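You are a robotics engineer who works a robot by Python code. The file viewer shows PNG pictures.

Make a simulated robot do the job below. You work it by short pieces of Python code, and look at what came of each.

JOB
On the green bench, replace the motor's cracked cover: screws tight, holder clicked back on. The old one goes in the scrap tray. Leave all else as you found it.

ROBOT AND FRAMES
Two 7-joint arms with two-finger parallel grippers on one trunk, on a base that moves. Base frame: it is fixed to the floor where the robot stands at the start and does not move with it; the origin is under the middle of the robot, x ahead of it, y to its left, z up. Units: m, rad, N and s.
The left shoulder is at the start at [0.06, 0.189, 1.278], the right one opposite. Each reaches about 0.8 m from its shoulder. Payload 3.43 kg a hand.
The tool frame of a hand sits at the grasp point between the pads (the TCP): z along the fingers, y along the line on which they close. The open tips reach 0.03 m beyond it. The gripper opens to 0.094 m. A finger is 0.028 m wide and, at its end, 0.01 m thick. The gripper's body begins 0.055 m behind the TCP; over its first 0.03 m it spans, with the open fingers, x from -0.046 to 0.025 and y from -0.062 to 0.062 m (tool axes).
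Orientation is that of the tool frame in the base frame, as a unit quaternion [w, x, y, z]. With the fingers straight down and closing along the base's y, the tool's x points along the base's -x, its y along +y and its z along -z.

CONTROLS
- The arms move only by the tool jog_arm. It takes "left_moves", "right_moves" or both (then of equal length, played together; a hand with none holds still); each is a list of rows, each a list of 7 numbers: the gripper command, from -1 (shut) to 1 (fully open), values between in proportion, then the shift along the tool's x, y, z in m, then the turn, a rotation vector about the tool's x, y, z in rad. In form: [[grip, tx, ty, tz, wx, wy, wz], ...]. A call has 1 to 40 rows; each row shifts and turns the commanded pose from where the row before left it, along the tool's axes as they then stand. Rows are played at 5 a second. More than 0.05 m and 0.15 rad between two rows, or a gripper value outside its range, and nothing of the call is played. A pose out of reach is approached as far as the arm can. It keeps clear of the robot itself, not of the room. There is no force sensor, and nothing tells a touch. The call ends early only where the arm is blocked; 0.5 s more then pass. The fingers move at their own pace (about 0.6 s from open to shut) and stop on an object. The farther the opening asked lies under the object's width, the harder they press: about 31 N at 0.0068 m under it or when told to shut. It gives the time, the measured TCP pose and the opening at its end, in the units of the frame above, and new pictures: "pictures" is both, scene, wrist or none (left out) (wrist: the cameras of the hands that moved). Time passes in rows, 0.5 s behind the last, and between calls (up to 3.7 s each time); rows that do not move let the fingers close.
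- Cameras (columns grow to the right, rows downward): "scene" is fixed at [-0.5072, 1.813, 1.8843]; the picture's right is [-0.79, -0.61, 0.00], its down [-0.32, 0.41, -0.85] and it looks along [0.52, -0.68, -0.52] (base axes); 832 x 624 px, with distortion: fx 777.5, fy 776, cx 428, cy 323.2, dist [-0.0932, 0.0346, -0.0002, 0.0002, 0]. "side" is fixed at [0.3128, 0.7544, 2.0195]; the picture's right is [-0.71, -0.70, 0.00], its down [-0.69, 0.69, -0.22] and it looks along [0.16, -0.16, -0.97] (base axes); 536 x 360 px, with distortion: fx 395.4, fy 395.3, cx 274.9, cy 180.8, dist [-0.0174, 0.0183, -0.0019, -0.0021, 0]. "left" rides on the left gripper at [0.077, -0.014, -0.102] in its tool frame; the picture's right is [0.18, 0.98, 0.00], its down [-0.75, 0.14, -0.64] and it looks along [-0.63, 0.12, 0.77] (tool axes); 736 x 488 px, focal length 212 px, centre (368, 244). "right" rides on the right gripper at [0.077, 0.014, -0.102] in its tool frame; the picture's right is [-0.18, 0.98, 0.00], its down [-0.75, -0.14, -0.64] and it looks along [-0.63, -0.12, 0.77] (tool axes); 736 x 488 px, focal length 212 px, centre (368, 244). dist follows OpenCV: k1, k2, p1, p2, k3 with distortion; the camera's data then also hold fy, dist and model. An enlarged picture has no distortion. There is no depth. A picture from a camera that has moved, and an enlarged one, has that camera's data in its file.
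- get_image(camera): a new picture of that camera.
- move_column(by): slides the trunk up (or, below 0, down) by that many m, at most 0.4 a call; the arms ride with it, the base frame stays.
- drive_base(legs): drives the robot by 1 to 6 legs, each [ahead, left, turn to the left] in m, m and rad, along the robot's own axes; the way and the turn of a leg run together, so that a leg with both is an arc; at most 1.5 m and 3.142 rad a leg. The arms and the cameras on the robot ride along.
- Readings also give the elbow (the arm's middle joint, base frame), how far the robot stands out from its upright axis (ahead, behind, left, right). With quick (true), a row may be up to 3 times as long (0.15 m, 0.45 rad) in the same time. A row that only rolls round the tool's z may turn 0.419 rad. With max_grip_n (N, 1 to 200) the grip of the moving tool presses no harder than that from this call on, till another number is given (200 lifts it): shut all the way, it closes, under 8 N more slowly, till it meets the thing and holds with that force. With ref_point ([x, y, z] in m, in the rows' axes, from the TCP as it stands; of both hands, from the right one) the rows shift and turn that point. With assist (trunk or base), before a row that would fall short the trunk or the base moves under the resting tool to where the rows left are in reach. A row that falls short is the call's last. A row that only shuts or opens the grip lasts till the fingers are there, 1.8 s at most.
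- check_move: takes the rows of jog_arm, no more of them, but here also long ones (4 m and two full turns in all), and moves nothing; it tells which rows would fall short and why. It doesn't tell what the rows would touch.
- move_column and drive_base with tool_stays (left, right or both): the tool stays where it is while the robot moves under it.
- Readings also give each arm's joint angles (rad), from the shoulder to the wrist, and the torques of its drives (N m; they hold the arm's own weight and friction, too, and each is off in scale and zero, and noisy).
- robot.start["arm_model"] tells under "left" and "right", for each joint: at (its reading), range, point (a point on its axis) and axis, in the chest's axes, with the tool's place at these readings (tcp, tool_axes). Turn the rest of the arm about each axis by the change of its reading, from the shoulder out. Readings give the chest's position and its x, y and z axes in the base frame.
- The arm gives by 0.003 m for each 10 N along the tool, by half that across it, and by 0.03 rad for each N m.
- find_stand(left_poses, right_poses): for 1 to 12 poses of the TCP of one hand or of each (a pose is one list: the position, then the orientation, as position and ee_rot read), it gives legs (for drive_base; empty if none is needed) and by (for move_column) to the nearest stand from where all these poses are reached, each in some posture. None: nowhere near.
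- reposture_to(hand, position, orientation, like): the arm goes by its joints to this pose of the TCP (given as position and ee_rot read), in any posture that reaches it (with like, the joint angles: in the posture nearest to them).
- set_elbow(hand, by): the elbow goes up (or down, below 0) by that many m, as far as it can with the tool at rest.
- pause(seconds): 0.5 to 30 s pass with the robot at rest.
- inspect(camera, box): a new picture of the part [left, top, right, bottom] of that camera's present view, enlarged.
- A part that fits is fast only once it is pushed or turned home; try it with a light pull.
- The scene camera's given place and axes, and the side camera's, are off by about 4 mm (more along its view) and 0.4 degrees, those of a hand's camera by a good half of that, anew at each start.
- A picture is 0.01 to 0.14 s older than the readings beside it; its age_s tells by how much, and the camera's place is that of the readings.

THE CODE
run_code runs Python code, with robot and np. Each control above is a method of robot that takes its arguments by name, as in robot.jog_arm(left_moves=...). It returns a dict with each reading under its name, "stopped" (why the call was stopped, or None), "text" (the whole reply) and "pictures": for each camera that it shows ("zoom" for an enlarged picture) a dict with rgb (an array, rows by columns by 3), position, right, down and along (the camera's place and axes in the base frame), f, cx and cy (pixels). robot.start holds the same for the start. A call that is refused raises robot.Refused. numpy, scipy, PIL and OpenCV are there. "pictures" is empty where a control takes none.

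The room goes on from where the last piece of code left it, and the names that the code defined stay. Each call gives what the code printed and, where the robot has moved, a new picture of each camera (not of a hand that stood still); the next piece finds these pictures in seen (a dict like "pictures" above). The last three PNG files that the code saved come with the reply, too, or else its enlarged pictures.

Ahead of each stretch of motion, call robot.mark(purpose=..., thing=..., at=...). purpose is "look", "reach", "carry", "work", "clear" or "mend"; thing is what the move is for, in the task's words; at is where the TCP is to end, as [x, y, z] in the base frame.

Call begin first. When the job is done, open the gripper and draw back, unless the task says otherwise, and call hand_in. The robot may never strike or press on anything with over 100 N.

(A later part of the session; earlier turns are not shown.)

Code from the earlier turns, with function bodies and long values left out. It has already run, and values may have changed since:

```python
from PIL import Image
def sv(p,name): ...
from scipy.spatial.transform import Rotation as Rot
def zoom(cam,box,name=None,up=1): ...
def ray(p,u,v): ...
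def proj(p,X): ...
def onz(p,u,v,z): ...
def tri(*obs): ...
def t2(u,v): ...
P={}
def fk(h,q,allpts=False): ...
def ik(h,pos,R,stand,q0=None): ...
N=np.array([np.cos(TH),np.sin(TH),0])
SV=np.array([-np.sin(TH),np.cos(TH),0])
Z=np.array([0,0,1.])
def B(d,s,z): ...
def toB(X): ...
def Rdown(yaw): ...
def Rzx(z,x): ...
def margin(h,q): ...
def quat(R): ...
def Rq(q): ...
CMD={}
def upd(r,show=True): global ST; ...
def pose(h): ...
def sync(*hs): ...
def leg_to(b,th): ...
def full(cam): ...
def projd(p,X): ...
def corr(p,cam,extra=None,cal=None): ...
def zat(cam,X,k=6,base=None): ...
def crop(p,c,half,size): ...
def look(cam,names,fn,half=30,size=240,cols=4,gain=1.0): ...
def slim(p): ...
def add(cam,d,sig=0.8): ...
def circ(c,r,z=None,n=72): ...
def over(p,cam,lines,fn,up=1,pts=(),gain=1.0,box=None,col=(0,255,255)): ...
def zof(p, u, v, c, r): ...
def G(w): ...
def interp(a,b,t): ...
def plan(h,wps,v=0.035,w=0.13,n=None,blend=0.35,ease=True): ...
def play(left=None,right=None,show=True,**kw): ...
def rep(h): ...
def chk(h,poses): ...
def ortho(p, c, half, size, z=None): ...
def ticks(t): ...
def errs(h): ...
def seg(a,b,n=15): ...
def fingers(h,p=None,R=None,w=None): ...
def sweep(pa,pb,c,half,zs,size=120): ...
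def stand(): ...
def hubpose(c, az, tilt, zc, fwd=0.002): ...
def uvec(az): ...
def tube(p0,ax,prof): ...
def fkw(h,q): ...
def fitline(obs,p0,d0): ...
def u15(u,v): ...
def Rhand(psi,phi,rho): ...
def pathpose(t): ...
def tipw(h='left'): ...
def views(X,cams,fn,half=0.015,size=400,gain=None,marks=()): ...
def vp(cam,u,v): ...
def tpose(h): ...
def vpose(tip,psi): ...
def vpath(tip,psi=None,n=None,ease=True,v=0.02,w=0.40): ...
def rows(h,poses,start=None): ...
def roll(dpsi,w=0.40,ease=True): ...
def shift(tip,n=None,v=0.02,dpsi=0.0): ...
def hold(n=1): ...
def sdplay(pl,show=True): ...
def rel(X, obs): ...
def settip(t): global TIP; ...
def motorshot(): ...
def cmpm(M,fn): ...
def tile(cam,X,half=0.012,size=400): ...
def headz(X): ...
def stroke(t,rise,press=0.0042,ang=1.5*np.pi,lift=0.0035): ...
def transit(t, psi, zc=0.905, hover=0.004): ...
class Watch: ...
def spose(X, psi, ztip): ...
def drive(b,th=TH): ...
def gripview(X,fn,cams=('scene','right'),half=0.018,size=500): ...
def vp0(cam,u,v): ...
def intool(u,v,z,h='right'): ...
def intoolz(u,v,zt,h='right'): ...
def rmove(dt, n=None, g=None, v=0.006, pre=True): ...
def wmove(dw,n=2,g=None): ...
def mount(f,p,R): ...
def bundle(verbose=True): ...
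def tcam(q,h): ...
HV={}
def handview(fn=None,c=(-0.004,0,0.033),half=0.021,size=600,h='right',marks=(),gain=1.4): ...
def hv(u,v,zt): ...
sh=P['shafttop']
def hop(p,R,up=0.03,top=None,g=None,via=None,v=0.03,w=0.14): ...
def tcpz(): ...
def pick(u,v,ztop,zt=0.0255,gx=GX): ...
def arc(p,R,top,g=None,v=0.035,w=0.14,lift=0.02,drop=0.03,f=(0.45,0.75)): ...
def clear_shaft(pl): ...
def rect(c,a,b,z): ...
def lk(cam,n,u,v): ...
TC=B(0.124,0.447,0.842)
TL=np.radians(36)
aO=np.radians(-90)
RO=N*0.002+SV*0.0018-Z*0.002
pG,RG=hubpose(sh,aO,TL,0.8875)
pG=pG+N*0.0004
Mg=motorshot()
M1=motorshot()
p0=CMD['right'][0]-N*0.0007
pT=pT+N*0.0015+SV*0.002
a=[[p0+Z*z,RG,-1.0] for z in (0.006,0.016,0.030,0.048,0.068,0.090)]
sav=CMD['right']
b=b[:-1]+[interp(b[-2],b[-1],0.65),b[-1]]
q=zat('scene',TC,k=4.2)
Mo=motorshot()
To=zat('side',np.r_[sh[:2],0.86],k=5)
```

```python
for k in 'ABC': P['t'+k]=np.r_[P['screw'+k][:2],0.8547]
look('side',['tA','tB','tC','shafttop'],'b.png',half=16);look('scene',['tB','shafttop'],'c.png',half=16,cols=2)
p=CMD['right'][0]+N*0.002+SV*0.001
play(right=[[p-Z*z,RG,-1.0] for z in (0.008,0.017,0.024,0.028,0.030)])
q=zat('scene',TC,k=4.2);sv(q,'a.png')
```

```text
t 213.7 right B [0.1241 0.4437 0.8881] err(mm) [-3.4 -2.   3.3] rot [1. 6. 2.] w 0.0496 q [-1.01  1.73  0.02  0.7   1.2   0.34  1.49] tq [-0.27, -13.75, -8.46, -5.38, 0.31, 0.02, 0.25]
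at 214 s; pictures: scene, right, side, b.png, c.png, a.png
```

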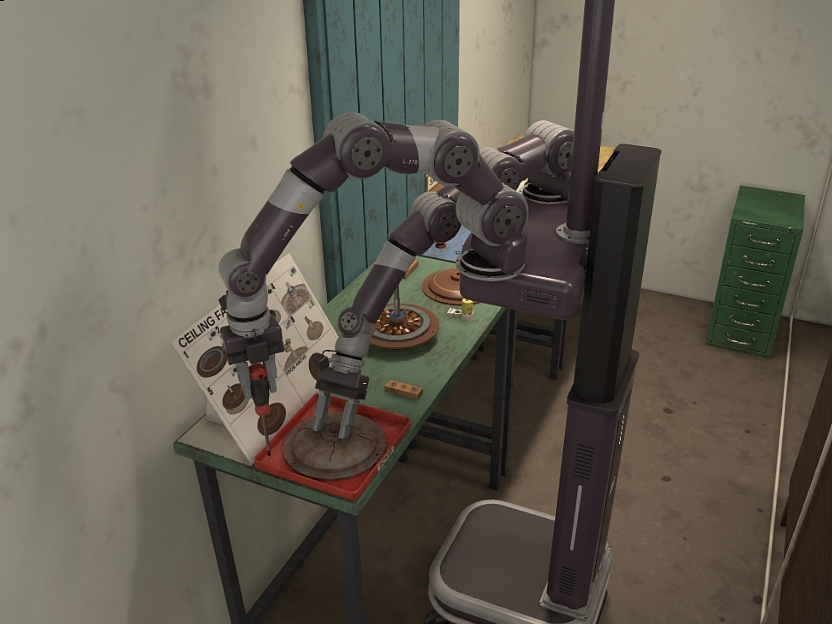

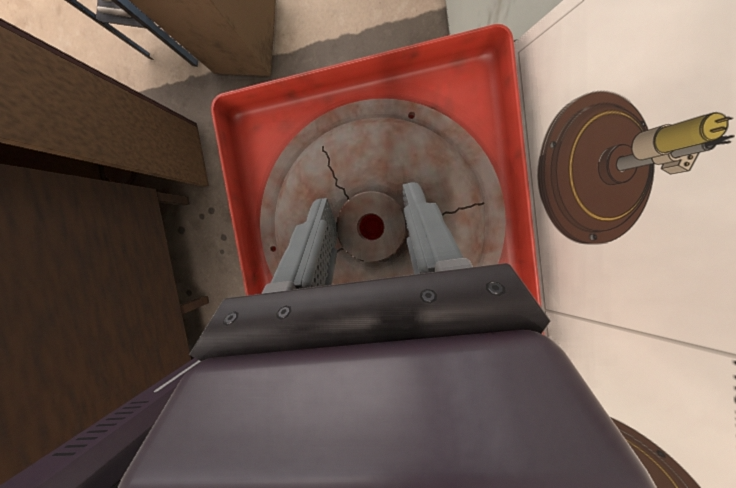

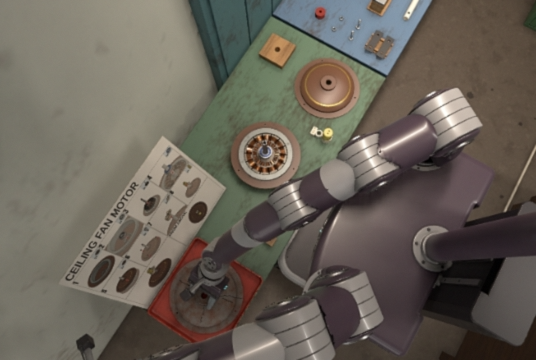

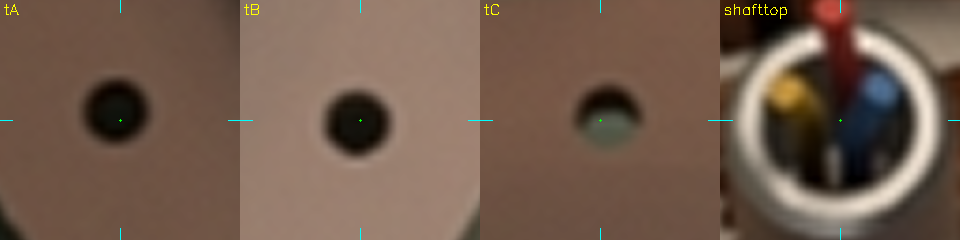

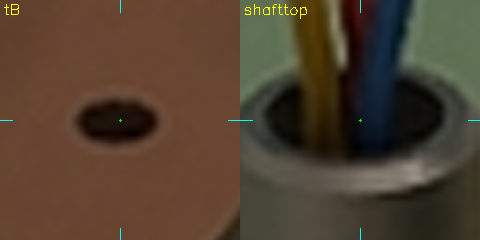

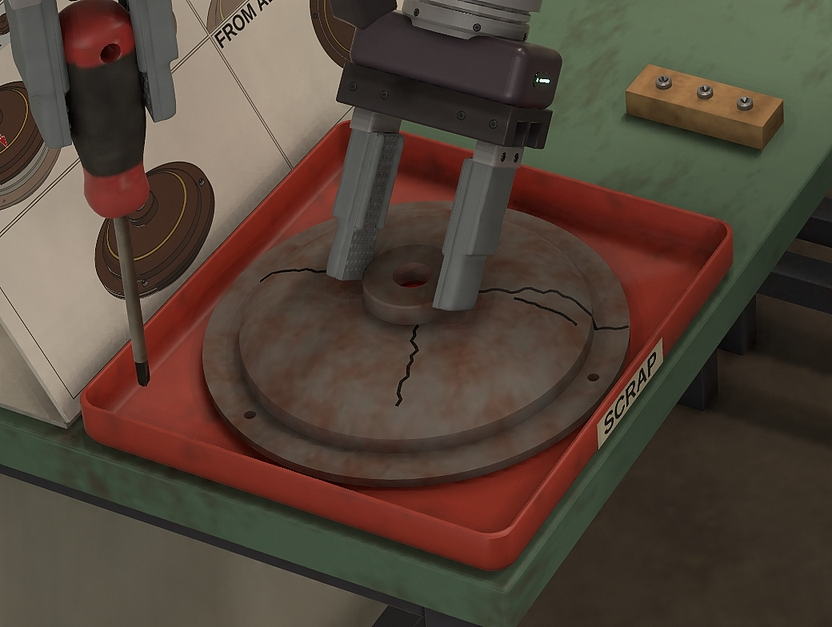

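```python
P['tB'],e=tri(lk('side','tB',357,123),lk('scene','tB',117,121));print(toB(P['tB']),e)
P['tA']=onz(*lk('side','tA',116,111),P['tB'][2]);P['tC']=onz(*lk('side','tC',608,117),P['tB'][2])
def circfit(Xs):
    c=np.mean(Xs,0);a=[np.degrees(np.arctan2(SV@(x-c),N@(x-c))) for x in Xs];return c,np.mean([(x-3)%120+3 for x in a]),[round(float(np.linalg.norm(x-c)),4) for x in Xs]
CT,aT,r_=circfit([P['t'+k] for k in 'ABC']);print(toB(CT),aT,r_)
CN,aN,r_=circfit([P['nh'+k] for k in '123']);print(toB(CN),aN,r_,toB(P['nhub']))
robot.mark(purpose='clear',thing='cracked cover',at=list(CMD['right'][0]+Z*0.06))
play(right=[[CMD['right'][0],RG,G(0.066)]])
for am in (-100,-106,-112):
    an=np.radians(am+aN-aT);q=[0.6,1,0.6,1.3,1.2,0.8,0.2];print(am)
    for nm,c,zc,a_ in [('new',CN,0.853,an),('newup',CN,1.0,an),('over',CT,1.04,np.radians(am)),('on',CT,0.8875,np.radians(am))]:
        p,R=hubpose(c,a_,TL,zc);q,e=ik('right',p,R,stand(),q);print('  ',nm,np.round(q,2),round(e,4))
```

```text
[ 0.0999 -0.0017  0.8548] [0.0, 0.0]
[0.1965 0.0033 0.8548] 62.97293060762299 [0.0968, 0.0967, 0.0968]
[ 0.1498 -0.3022  0.8249] 69.60296167280791 [0.097, 0.0969, 0.0968] [ 0.1499 -0.3022  0.862 ]
t 214.9 right B [0.126  0.4441 0.888 ] err(mm) [-1.5 -1.6  3.2] rot [1. 9. 2.] w 0.0657 q [-1.01  1.73  0.02  0.7   1.2   0.35  1.49] tq [-0.14, -14.53, -8.44, -5.02, 0.28, 0.09, 0.17]
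-100
   new [0.85 1.38 0.41 1.   0.55 0.9  0.31] 0.0
   newup [0.85 0.91 0.42 1.4  0.53 0.96 0.35] 0.0
   over [0.04 0.45 0.76 1.73 1.43 0.63 0.33] 0.0
   on [0.04 0.93 0.88 1.3  1.66 0.62 0.05] 0.0
-106
   new [0.87 1.35 0.44 1.04 0.63 0.86 0.32] 0.0
   newup [0.87 0.88 0.46 1.42 0.6  0.92 0.37] 0.0
   over [0.03 0.39 0.84 1.73 1.56 0.61 0.31] 0.0
   on [0.03 0.88 0.97 1.28 1.8  0.62 0.02] 0.0
-112
   new [0.89 1.32 0.47 1.08 0.72 0.82 0.31] 0.0
   newup [0.89 0.85 0.48 1.45 0.67 0.88 0.38] 0.0
   over [0.02 0.33 0.91 1.74 1.7  0.59 0.28] 0.0
   on [ 0.02  0.84  1.04  1.27  1.94  0.63 -0.01] 0.0
at 215 s; pictures: scene, right, side
```

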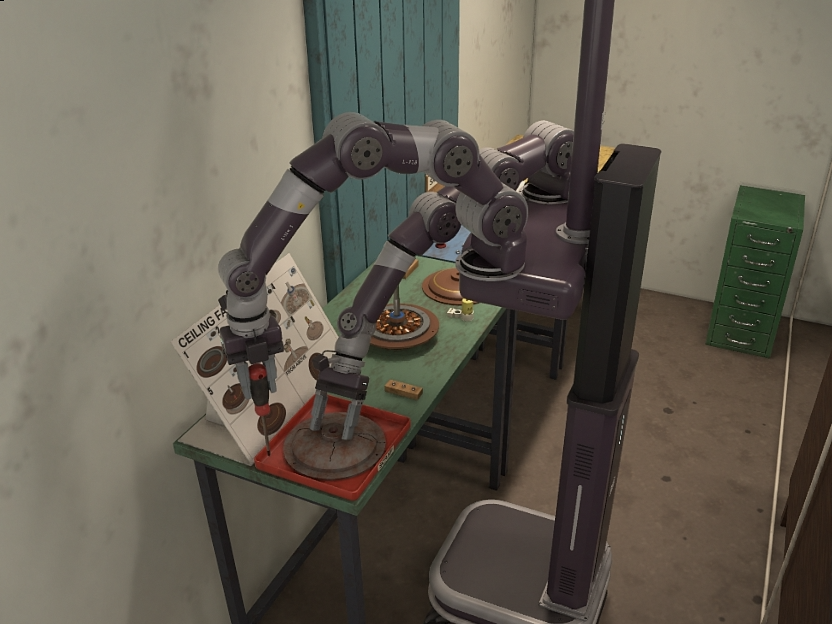

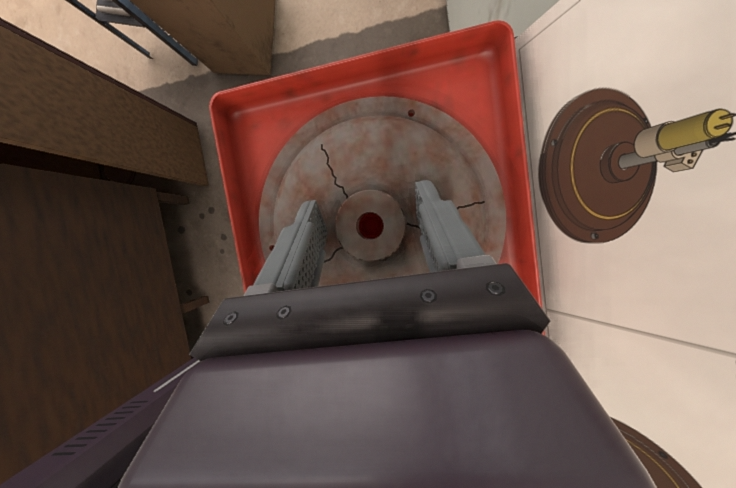

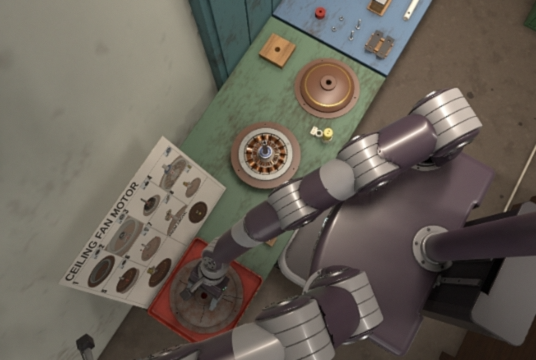

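```python
am=np.radians(-103);an=am+np.radians(aN-aT)
RO=N*0.0022+SV*0.002-Z*0.002
pN,RN=hubpose(CN,an,TL,0.853);pN=pN+RO
a=CMD['right']
pl=plan('right',[(a[0]+Z*0.05,),(B(0.14,0.22,1.05),),(B(0.15,-0.10,1.05),RN),(pN+Z*0.06,),(pN+Z*0.016,)],v=0.04,blend=0.35)
print([np.round(toB(x[0]),3).tolist() for x in pl],len(pl))
pM,RM=hubpose(CT,am,TL,0.8875)
chk('right',pl+[[pN,RN,0],[pN+Z*0.12,RN,0],[pM+Z*0.15,RM,0],[pM,RM,0]])
```

```text
[[0.127, 0.446, 0.898], [0.128, 0.443, 0.925], [0.129, 0.412, 0.95], [0.131, 0.377, 0.97], [0.133, 0.342, 0.988], [0.135, 0.306, 1.006], [0.137, 0.27, 1.023], [0.139, 0.232, 1.035], [0.141, 0.193, 1.043], [0.142, 0.154, 1.048], [0.143, 0.114, 1.05], [0.145, 0.074, 1.05], [0.146, 0.034, 1.05], [0.147, -0.006, 1.05], [0.148, -0.045, 1.047], [0.149, -0.085, 1.042], [0.15, -0.123, 1.032], [0.15, -0.161, 1.018], [0.151, -0.196, 1.0], [0.151, -0.232, 0.981], [0.151, -0.266, 0.962], [0.152, -0.299, 0.939], [0.152, -0.305, 0.913], [0.152, -0.305, 0.899]] 24
every row is in reach
at 215 s; pictures: scene, side
```

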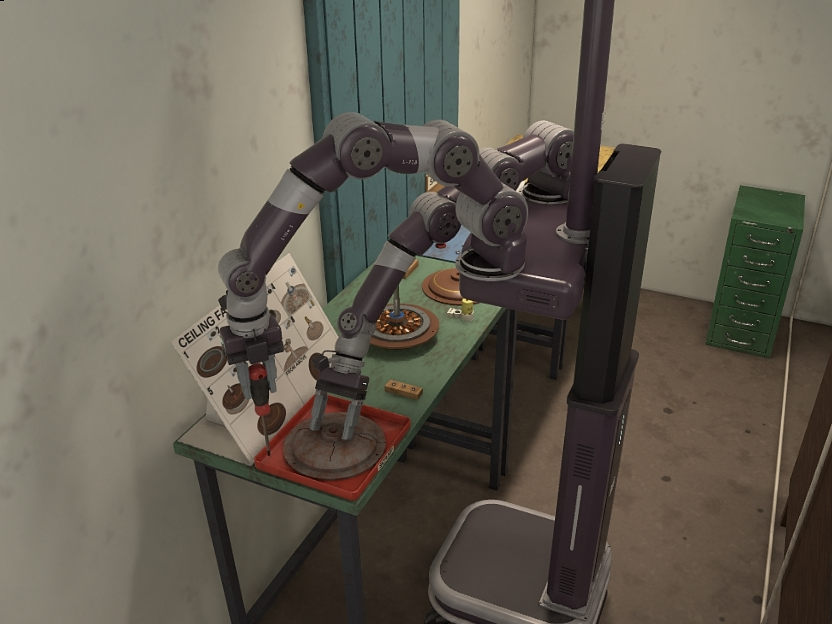

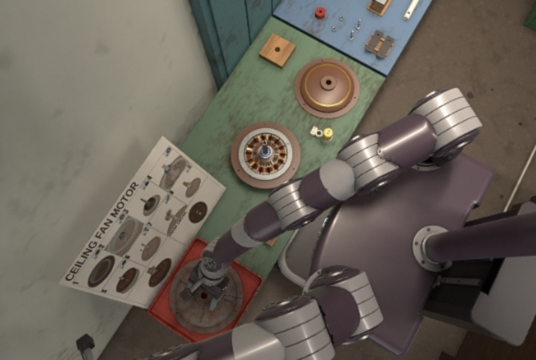

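```python
robot.mark(purpose='reach',thing='new cover, by its hub',at=list(pN))
play(right=pl)
handview('a.png',c=(-0.015,0,0.035),half=0.034,size=700,gain=1.1)
q=zat('right',P['nhub'],k=2.2);over(q,'right',fingers('right')+[circ(CN,0.0245,0.862,36),circ(CN,0.0097,0.862,24)],'a.png',up=1.4)
look('right',['nh1','nh2','nh3','nhub','tA','tB','tC','shafttop'],'b.png',half=70)
```

```text
t 220.9 right B [ 0.151  -0.3072  0.899 ] err(mm) [-0.6 -2.7 -0.5] rot [1. 5. 4.] w 0.0657 q [0.86 1.25 0.6  0.92 0.57 0.92 0.35] tq [-0.18, -11.39, -6.34, -3.17, 0.23, 0.46, 0.21]
at 221 s; pictures: scene, right, side, a.png, b.png
```

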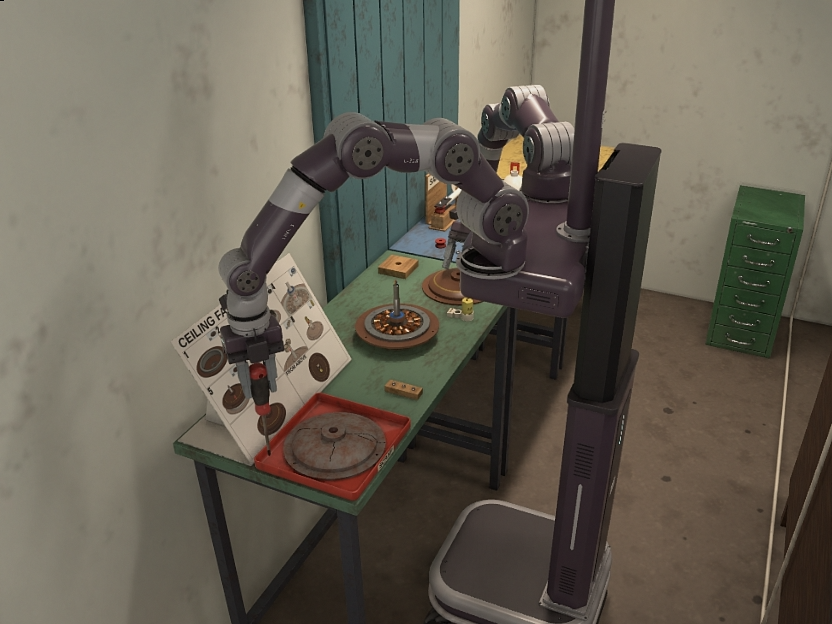

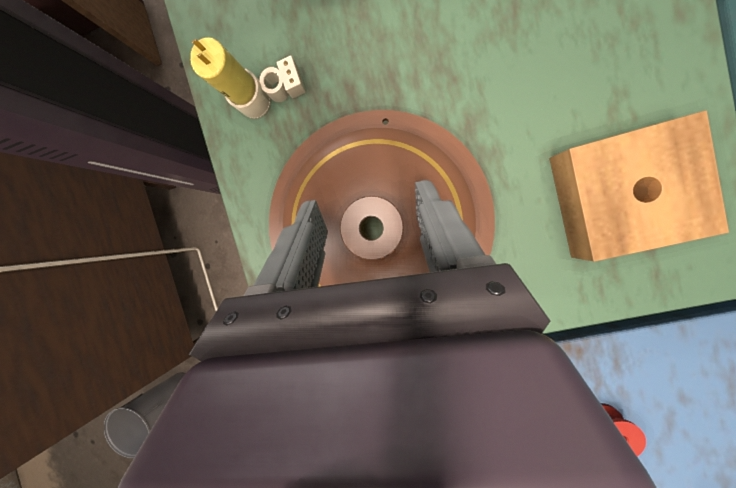

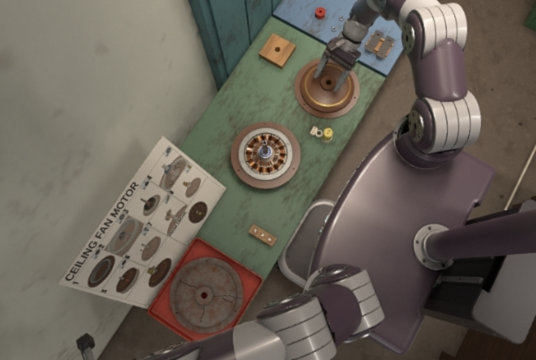

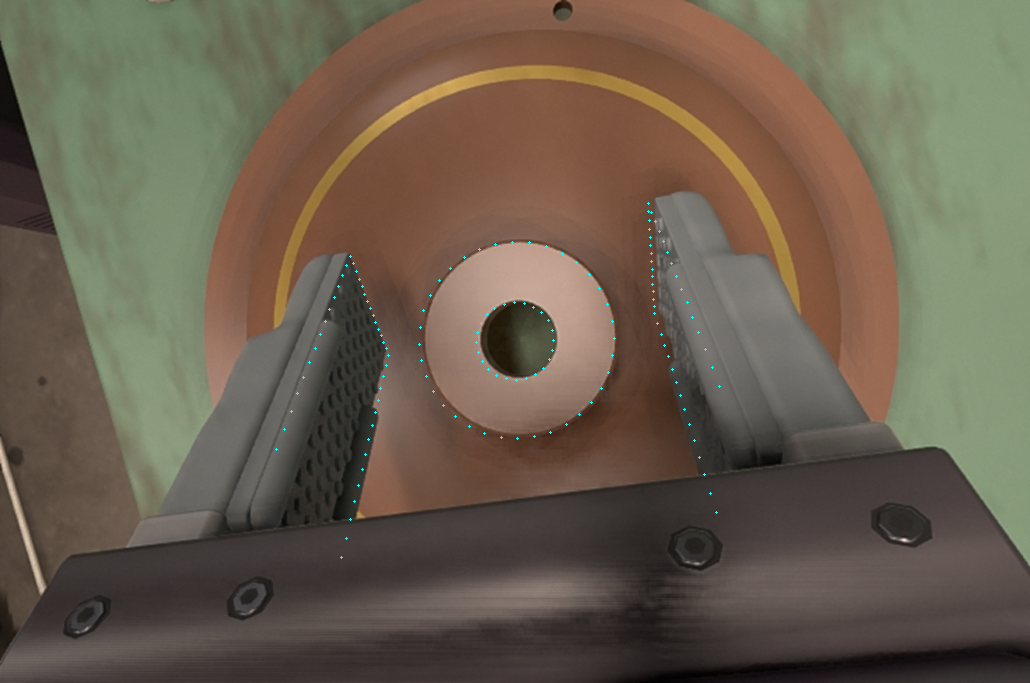

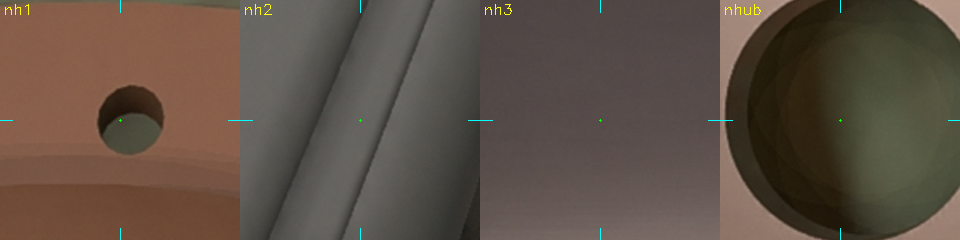

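```python
def tray(q,u,v,dz,R,h='right'):
    # point on the pixel's ray that lies dz above the TCP; returned as a world offset from the TCP
    o,d=ray(tcam(q,h),u,v);o=R@o;d=R@d;return o+d*(dz-o[2])/d[2]
off=tray(q,(519+.5)/1.4-.5,(339+.5)/1.4-.5,0.862-0.9000,RN)
want=np.r_[CN[:2],0]-(pN-RO);dl=(off-want)*[1,1,0];print('shift',N@dl*1000,SV@dl*1000)
pN2=np.r_[(CMD['right'][0]+dl)[:2],pN[2]+0.001]
play(right=plan('right',[(pN2,None,G(0.060))],n=3)+[[pN2,RN,-1.0]])
qn0=zat('right',P['nhub'],k=2.2)
robot.mark(purpose='carry',thing='new cover onto the motor',at=list(pM))
play(right=plan('right',[(pN2+Z*0.015,)],n=3))
qn1=zat('right',P['nhub']+Z*0.015,k=2.2)
Image.fromarray(np.vstack([qn0['rgb'],qn1['rgb']])).save('a.png')
```

```text
shift -1.2233307815877767 -0.12638702671859992
t 222.8 right B [ 0.1487 -0.3069  0.8841] err(mm) [-1.6 -2.3 -0.4] rot [-2.  8.  5.] w 0.0484 q [0.86 1.3  0.59 0.89 0.57 0.91 0.35] tq [-0.34, -12.27, -6.01, -2.81, 0.25, 0.64, 0.11]
t 223.8 right B [ 0.149  -0.3071  0.9   ] err(mm) [-1.4 -2.4  0.5] rot [-4.  7.  5.] w 0.0484 q [0.86 1.24 0.61 0.93 0.57 0.91 0.34] tq [-0.13, -12.61, -7.23, -3.41, 0.3, 0.89, 0.11]
at 224 s; pictures: scene, right, side, a.png
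```

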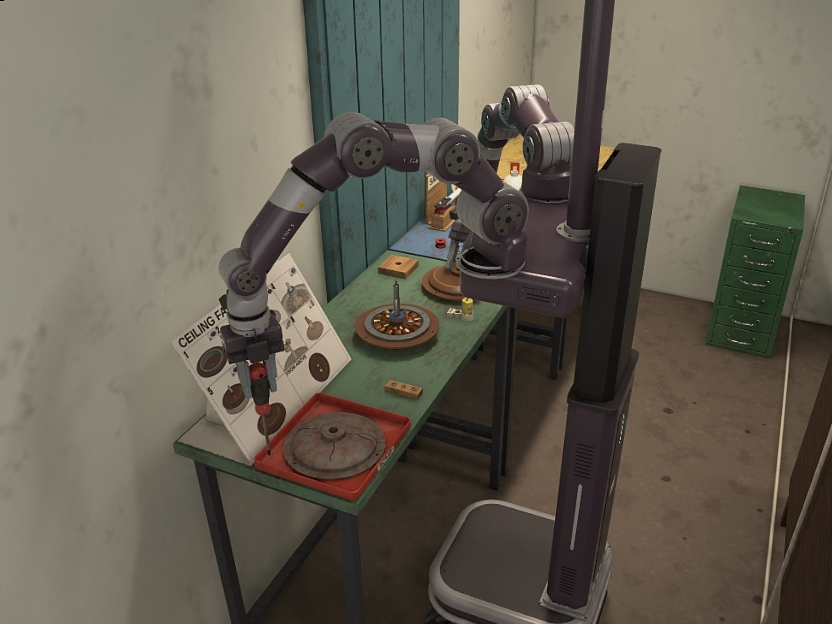

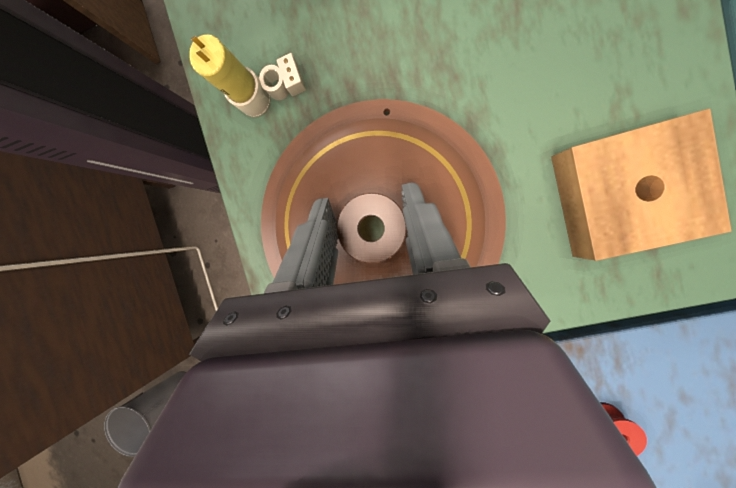

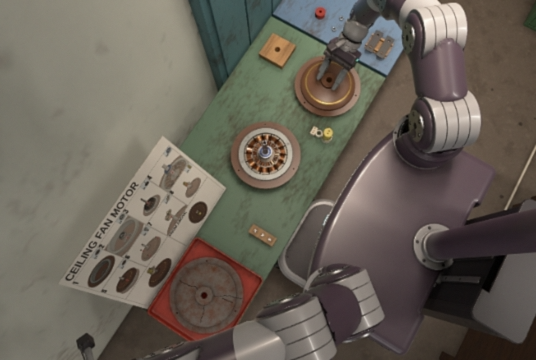

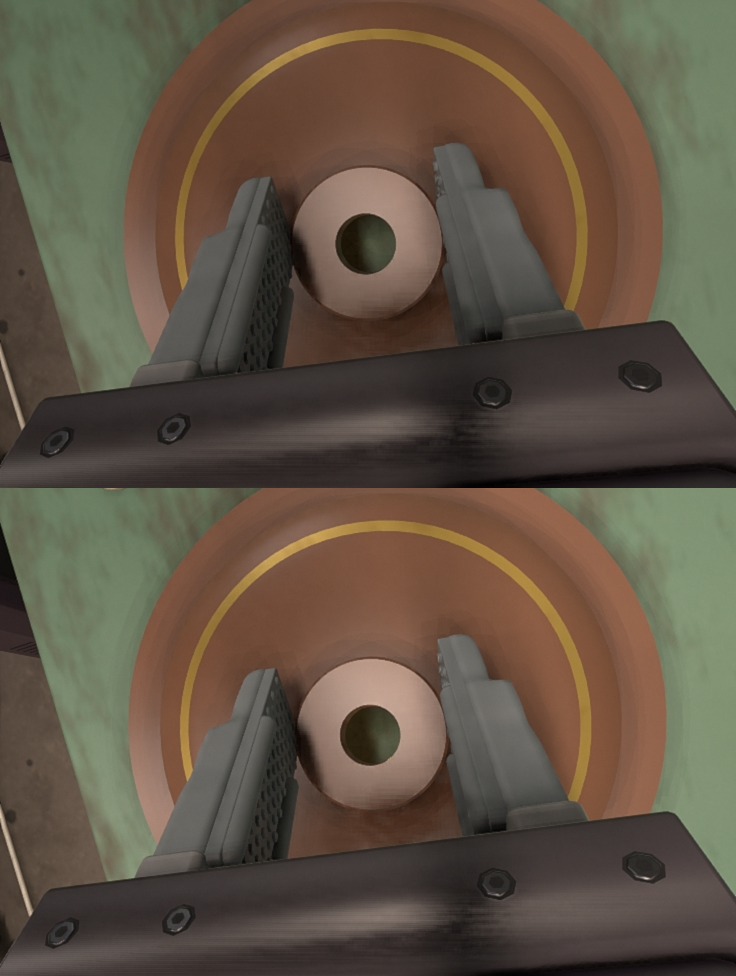

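```python
RM=Rot.from_euler('z',np.radians(aT-aN)).as_matrix()@RN
gN=pN2-np.r_[CN[:2],0]-N*0.0015-SV*0.0022
pM=np.r_[CT[:2],0]+Rot.from_euler('z',np.radians(aT-aN)).apply(gN*[1,1,0])+N*0.0022+SV*0.0025;pM[2]=0.9195;print(toB(pM))
p0=CMD['right'][0]
pl=plan('right',[(p0+Z*0.10,),(np.r_[(p0+0.35*(pM-p0))[:2],1.078],None),(np.r_[pM[:2],1.078],RM),(np.r_[pM[:2],1.03],)],v=0.028,blend=0.35)
print([np.round(toB(x[0]),3).tolist() for x in pl]);chk('right',pl)
play(right=pl)
im1=handview(c=(-0.008,0,0.022),half=0.016,size=600,gain=1.3)
q=zat('scene',np.r_[CT[:2],0.93],k=5.5);sv(q,'b.png');Image.fromarray(im1).save('a.png')
```

```text
[0.1972 0.0014 0.9195]
[[0.15, -0.305, 0.908], [0.15, -0.305, 0.927], [0.15, -0.305, 0.955], [0.151, -0.302, 0.981], [0.153, -0.29, 1.005], [0.156, -0.271, 1.024], [0.159, -0.249, 1.04], [0.162, -0.227, 1.056], [0.166, -0.203, 1.067], [0.17, -0.177, 1.074], [0.174, -0.15, 1.077], [0.178, -0.124, 1.078], [0.182, -0.097, 1.078], [0.186, -0.07, 1.078], [0.19, -0.043, 1.077], [0.194, -0.017, 1.074], [0.197, 0.001, 1.058], [0.197, 0.001, 1.039], [0.197, 0.001, 1.03]]
every row is in reach
t 228.6 right B [ 0.1968 -0.0011  1.0308] err(mm) [-0.4 -2.5  0.8] rot [-1.  5. -2.] w 0.0484 q [0.04 0.42 1.04 1.49 1.5  0.62 0.31] tq [-0.03, -9.92, -7.24, -3.06, 0.25, 0.89, 0.14]
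at 229 s; pictures: scene, right, side, b.png, a.png
```

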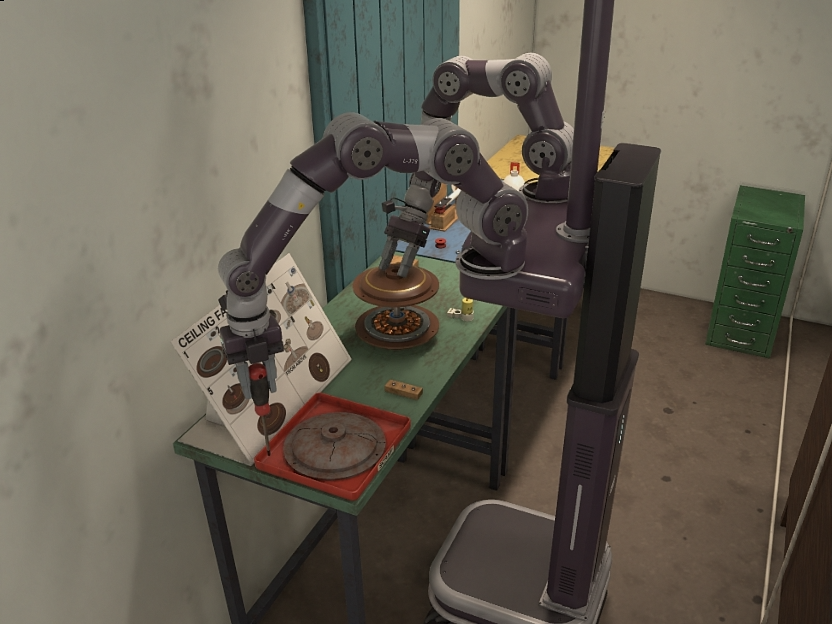

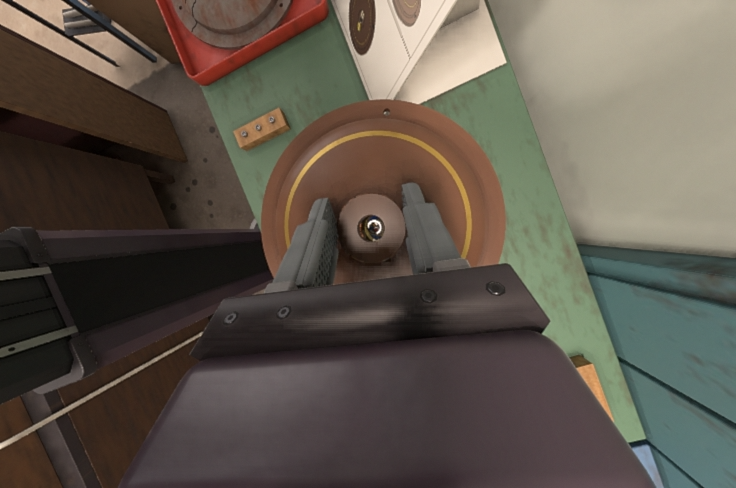

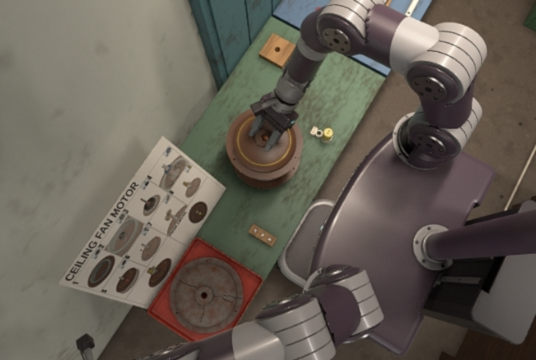

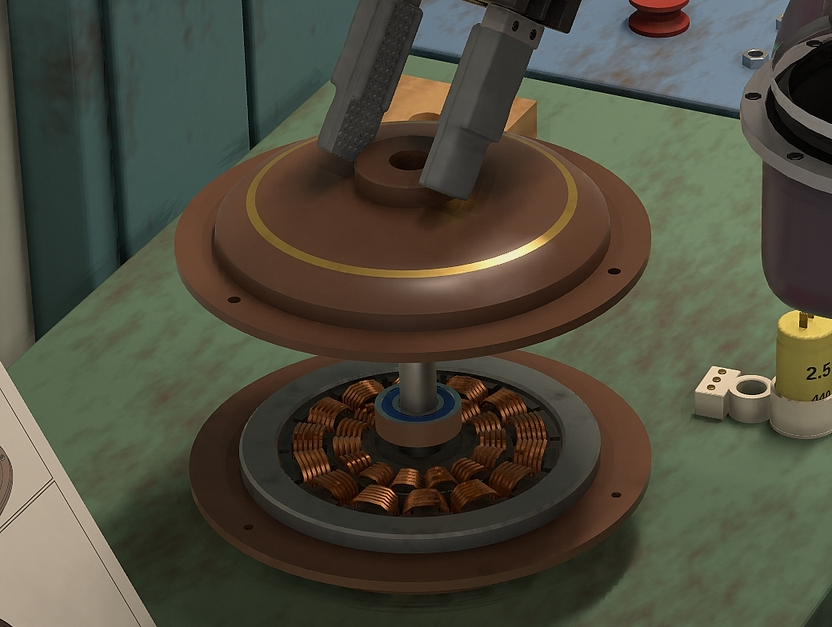

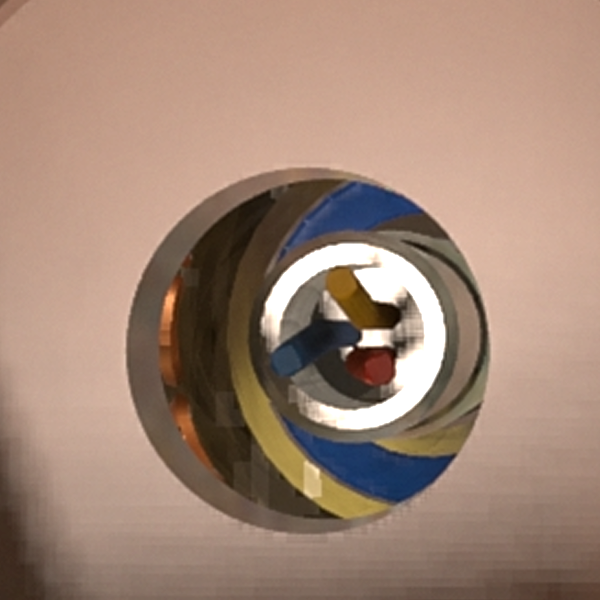

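```python
def hvw(u,v,dz,R):
    o,d=ray(HV['t'],*(HV['cc']+(np.array([u,v])-HV['size']/2+.5)/HV['s']));o=R@o;d=R@d;return o+d*(dz-o[2])/d[2]
Rm=pose('right')[1]
hole=hvw(308,351,-0.023,Rm);shf=hvw(354,336,0.9689-1.0305,Rm);dd=shf-hole;print('shaft - hole',N@dd*1000,SV@dd*1000)
def coverlook(zf):
    for k in 'ABC': P['c'+k]=np.r_[P['t'+k][:2],zf]
    P['chub']=np.r_[CT[:2],zf+0.037]
    look('scene',['cA','cB','chub'],'a.png',half=25,cols=3);look('side',['cA','cB','cC','chub'],'b.png',half=25)
coverlook(1.0305-0.060)
```

```text
shaft - hole -0.3739561870596566 0.9764746335741231
at 229 s; pictures: a.png, b.png
```

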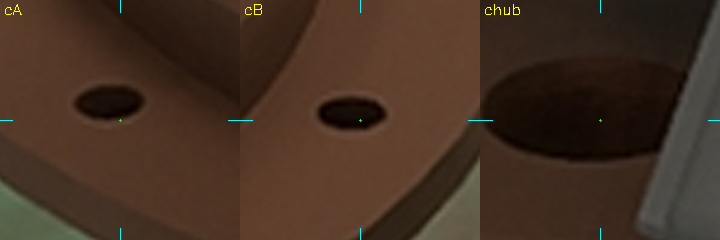

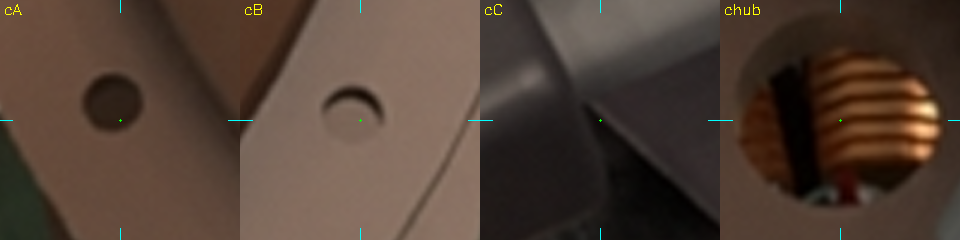

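```python
def coverpose(o):
    X={k:tri(lk('scene',k,*a),lk('side',k,*b))[0] for k,(a,b) in o.items()}
    M={'cA':P['tA']-CT,'cB':P['tB']-CT,'cC':P['tC']-CT,'chub':Z*0.0371}
    A=np.array([M[k] for k in X]);Y=np.array([X[k] for k in X])
    r,e=Rot.align_vectors(Y-Y.mean(0),A-A.mean(0));c=Y.mean(0)-r.apply(A.mean(0));rv=r.as_rotvec()
    for k in X: print(k,np.round((toB(X[k])-toB(P[k]))*1000,2))
    print('centre off (mm)',np.round((toB(c)-toB(CT))*1000,2),'rot mrad (d,s,z)',np.round(np.array([N@rv,SV@rv,rv[2]])*1000,1),'fit',round(e*1000,2))
    return c,rv
c,rv=coverpose({'cA':((109,102),(113,102)),'cB':((351,113),(352,115)),'chub':((597,108),(838,110))})
```

```text
cA [ 1.35 -0.95  0.88]
cB [0.77 0.12 0.52]
chub [ 0.46 -0.51  0.76]
centre off (mm) [  0.69  -0.58 116.46] rot mrad (d,s,z) [-0.4 -3.  -7.5] fit 0.21
at 229 s; pictures: none, as the robot has not moved
```

```python
def coverfix(c,rv,gain=1.0,tilt=1.0):
    p,R,g=CMD['right'];rr=rv*np.array([tilt,tilt,1])*gain;D=Rot.from_rotvec(-rr).as_matrix()
    pa=pose('right')[0];return p+(D@(pa-c)-(pa-c))+(CT-c)*[1,1,0]*gain,D@R
p,R=coverfix(c,rv)
dz=c[2]-0.8598-0.018
play(right=[[p-Z*dz*t,R,-1.0] for t in np.cumsum([.5,1,1,1,1,1,1,1,.7,.4])/8.6])
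coverlook(0.8598+0.018)
q=zat('scene',np.r_[CT[:2],0.88],k=6);sv(q,'c.png')
```

```text
t 231.1 right B [0.1944 0.0007 0.9367] err(mm) [-2.3 -1.2  0.1] rot [-2.  5.  3.] w 0.0484 q [0.04 0.74 1.12 1.18 1.62 0.62 0.17] tq [0.2, -10.71, -6.1, -2.9, 0.17, 0.99, 0.11]
at 231 s; pictures: scene, right, side, a.png, b.png, c.png
```

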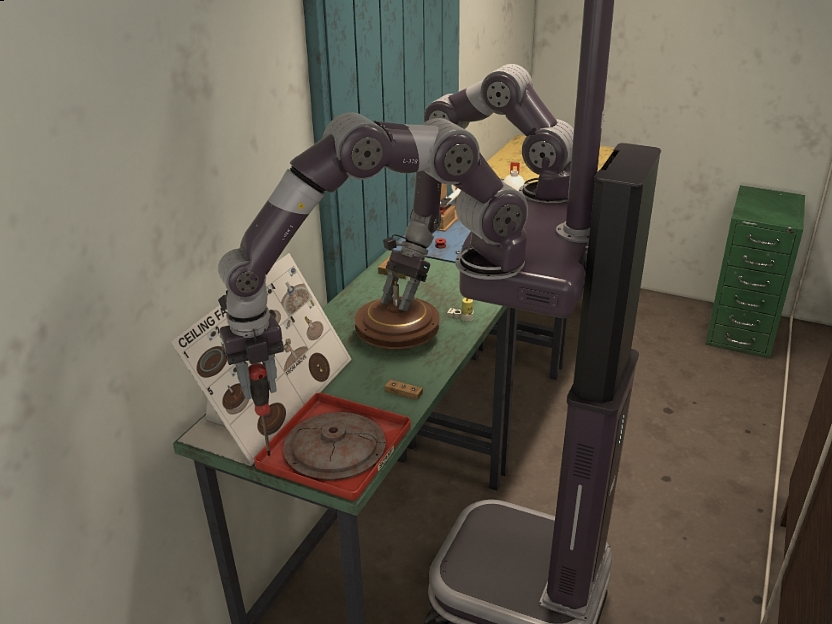

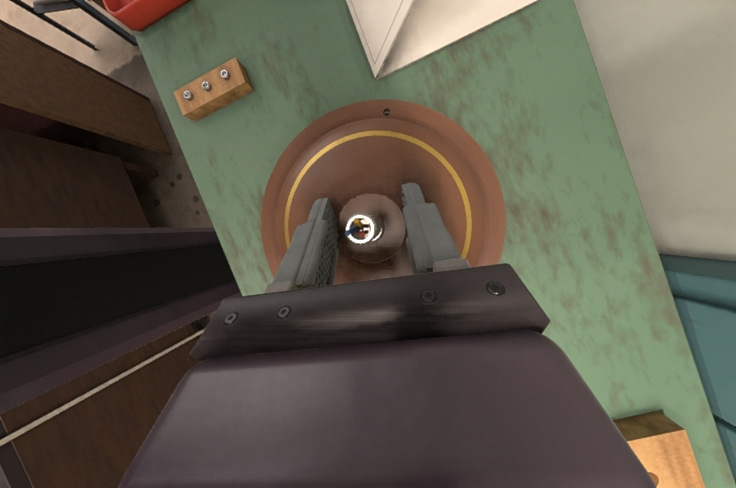

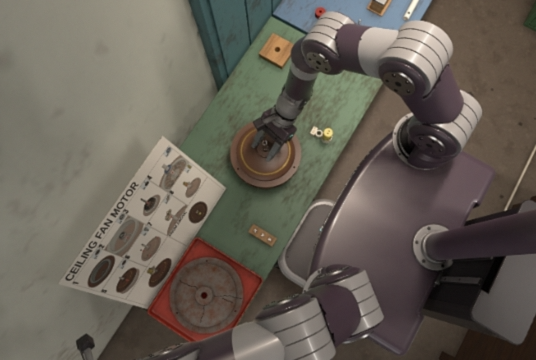

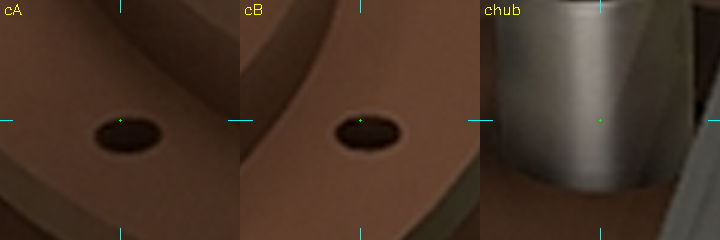

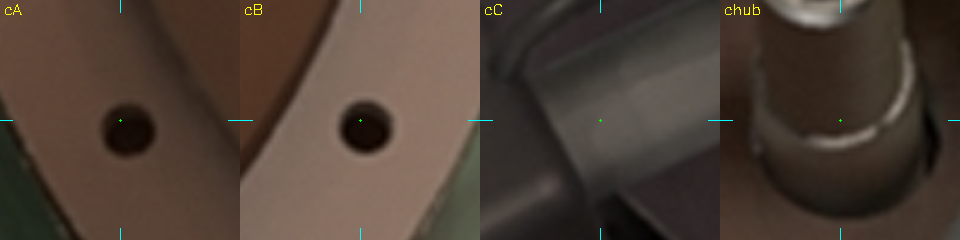

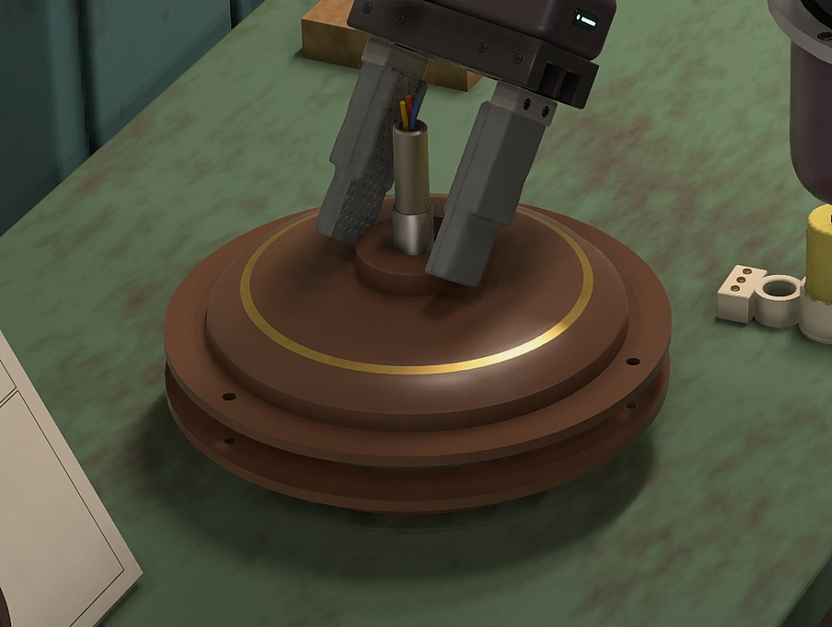

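```python
def cover2(o):
    X={k:tri(lk('scene',k,*a),lk('side',k,*b))[0] for k,(a,b) in o.items()}
    a=X['cA']-X['cB'];m=P['tA']-P['tB'];yaw=np.arctan2(m[0]*a[1]-m[1]*a[0],m[:2]@a[:2])
    c=(X['cA']+X['cB'])/2-Rot.from_euler('z',yaw).apply((P['tA']+P['tB'])/2-CT)
    for k in X: print(k,np.round((toB(X[k])-toB(P['t'+k[1]]))*1000,2))
    print('centre off',np.round((toB(c)-toB(CT))*1000,2),'yaw mrad',round(yaw*1000,1));return c,Z*yaw
c,rv=cover2({'cA':((128,135),(129,129)),'cB':((368,133),(366,127))})
im=views(P['tA'],['scene'],None,half=0.006,size=240);im2=views(P['tB'],['scene'],None,half=0.006,size=240);Image.fromarray(np.hstack([im,im2])).save('c.png')
```

```text
cA [-1.01  0.19 21.8 ]
cB [-0.86  0.07 21.9 ]
centre off [-0.89  0.16 21.85] yaw mrad 1.1
at 231 s; pictures: c.png
```

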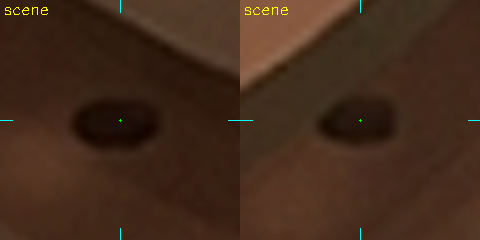

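```python
p,R=coverfix(c,rv)
play(right=[[p-Z*z,R,-1.0] for z in (0.002,0.006,0.010,0.013,0.016,0.0185)])
coverlook(0.8598)
q=zat('scene',np.r_[CT[:2],0.875],k=7);sv(q,'c.png')
```

```text
t 232.5 right B [ 0.1955 -0.0014  0.9197] err(mm) [-2.1 -3.2  1.6] rot [-3.  6.  3.] w 0.0484 q [0.04 0.82 1.11 1.13 1.62 0.62 0.16] tq [0.42, -9.82, -5.39, -2.81, 0.22, 0.72, 0.07]
at 232 s; pictures: scene, right, side, a.png, b.png, c.png
```

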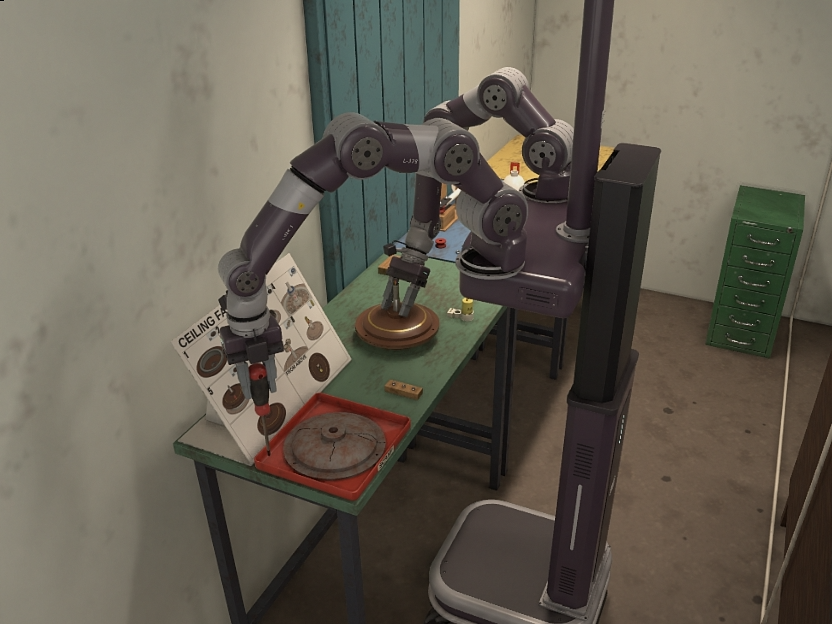

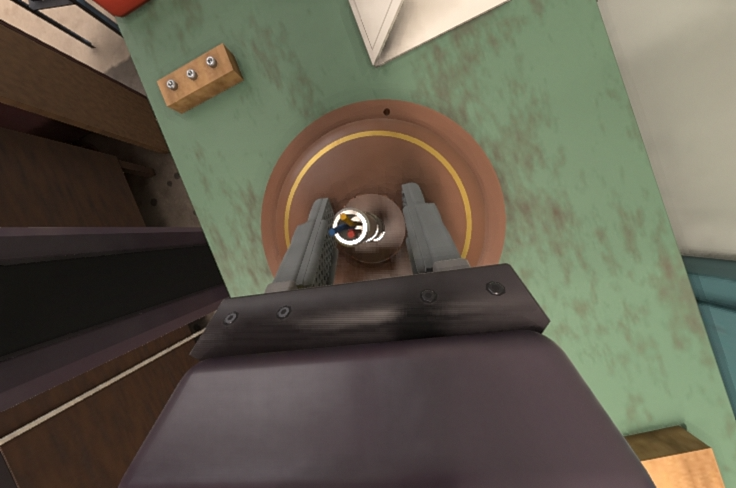

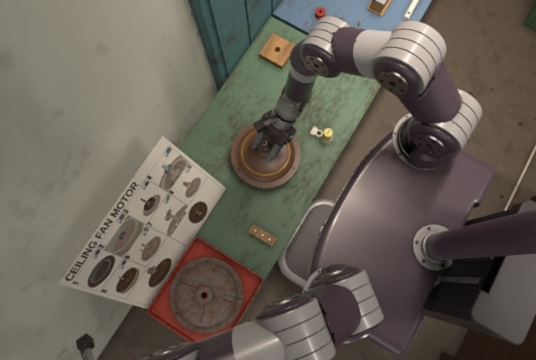

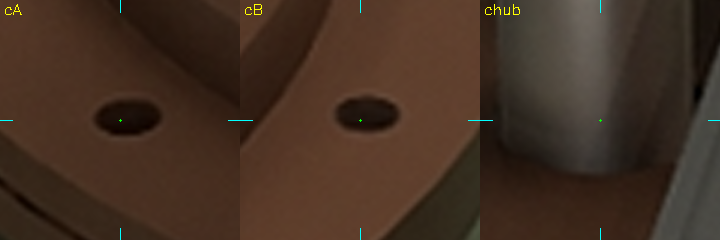

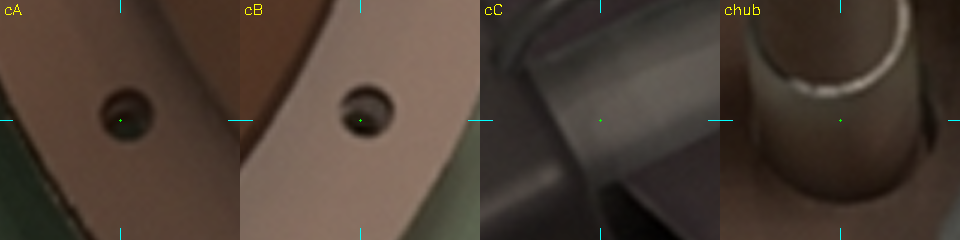

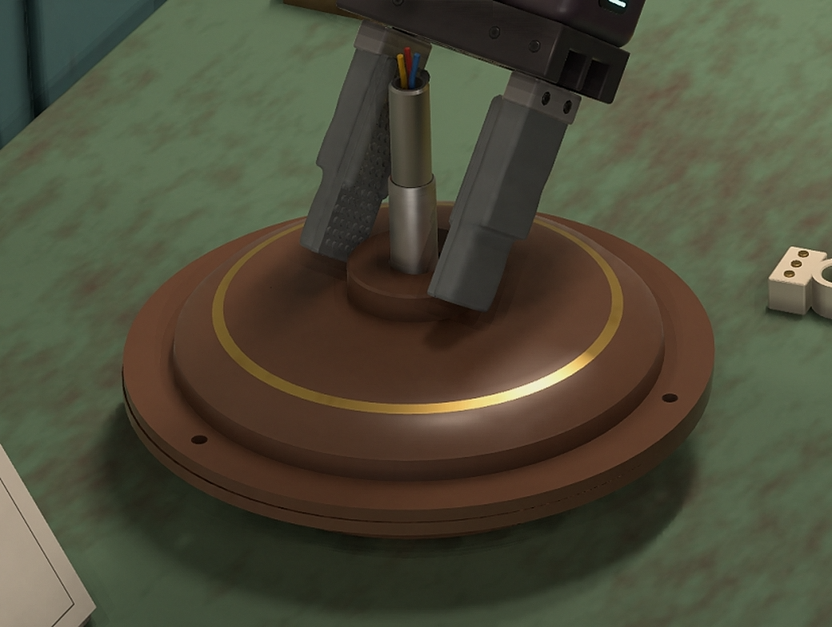

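```python
c,rv=cover2({'cA':((128,117),(127,114)),'cB':((367,114),(367,111))})
def holeview(cam,k,size=400,half=0.005):
    q=zat(cam,P['c'+k]);a=ortho(q,P['c'+k],half,size);b=ortho(q,P['c'+k],half,size,z=P['c'+k][2]-0.005)
    return np.clip(np.hstack([ticks(a),ticks(b)])*2.0,0,255).astype(np.uint8)
Image.fromarray(np.vstack([holeview('right','A'),holeview('side','A'),holeview('side','B')])).save('a.png')
print(rel(sh,{}) if 0 else '')
look('side',['shafttop'],'b.png',half=25,cols=1);look('scene',['shafttop'],'c.png',half=25,cols=1)
```

```text
cA [-0.31 -0.96  4.8 ]
cB [-0.18 -1.23  4.93]
centre off [-0.17 -1.05  4.86] yaw mrad 1.8
at 232 s; pictures: a.png, b.png, c.png
```

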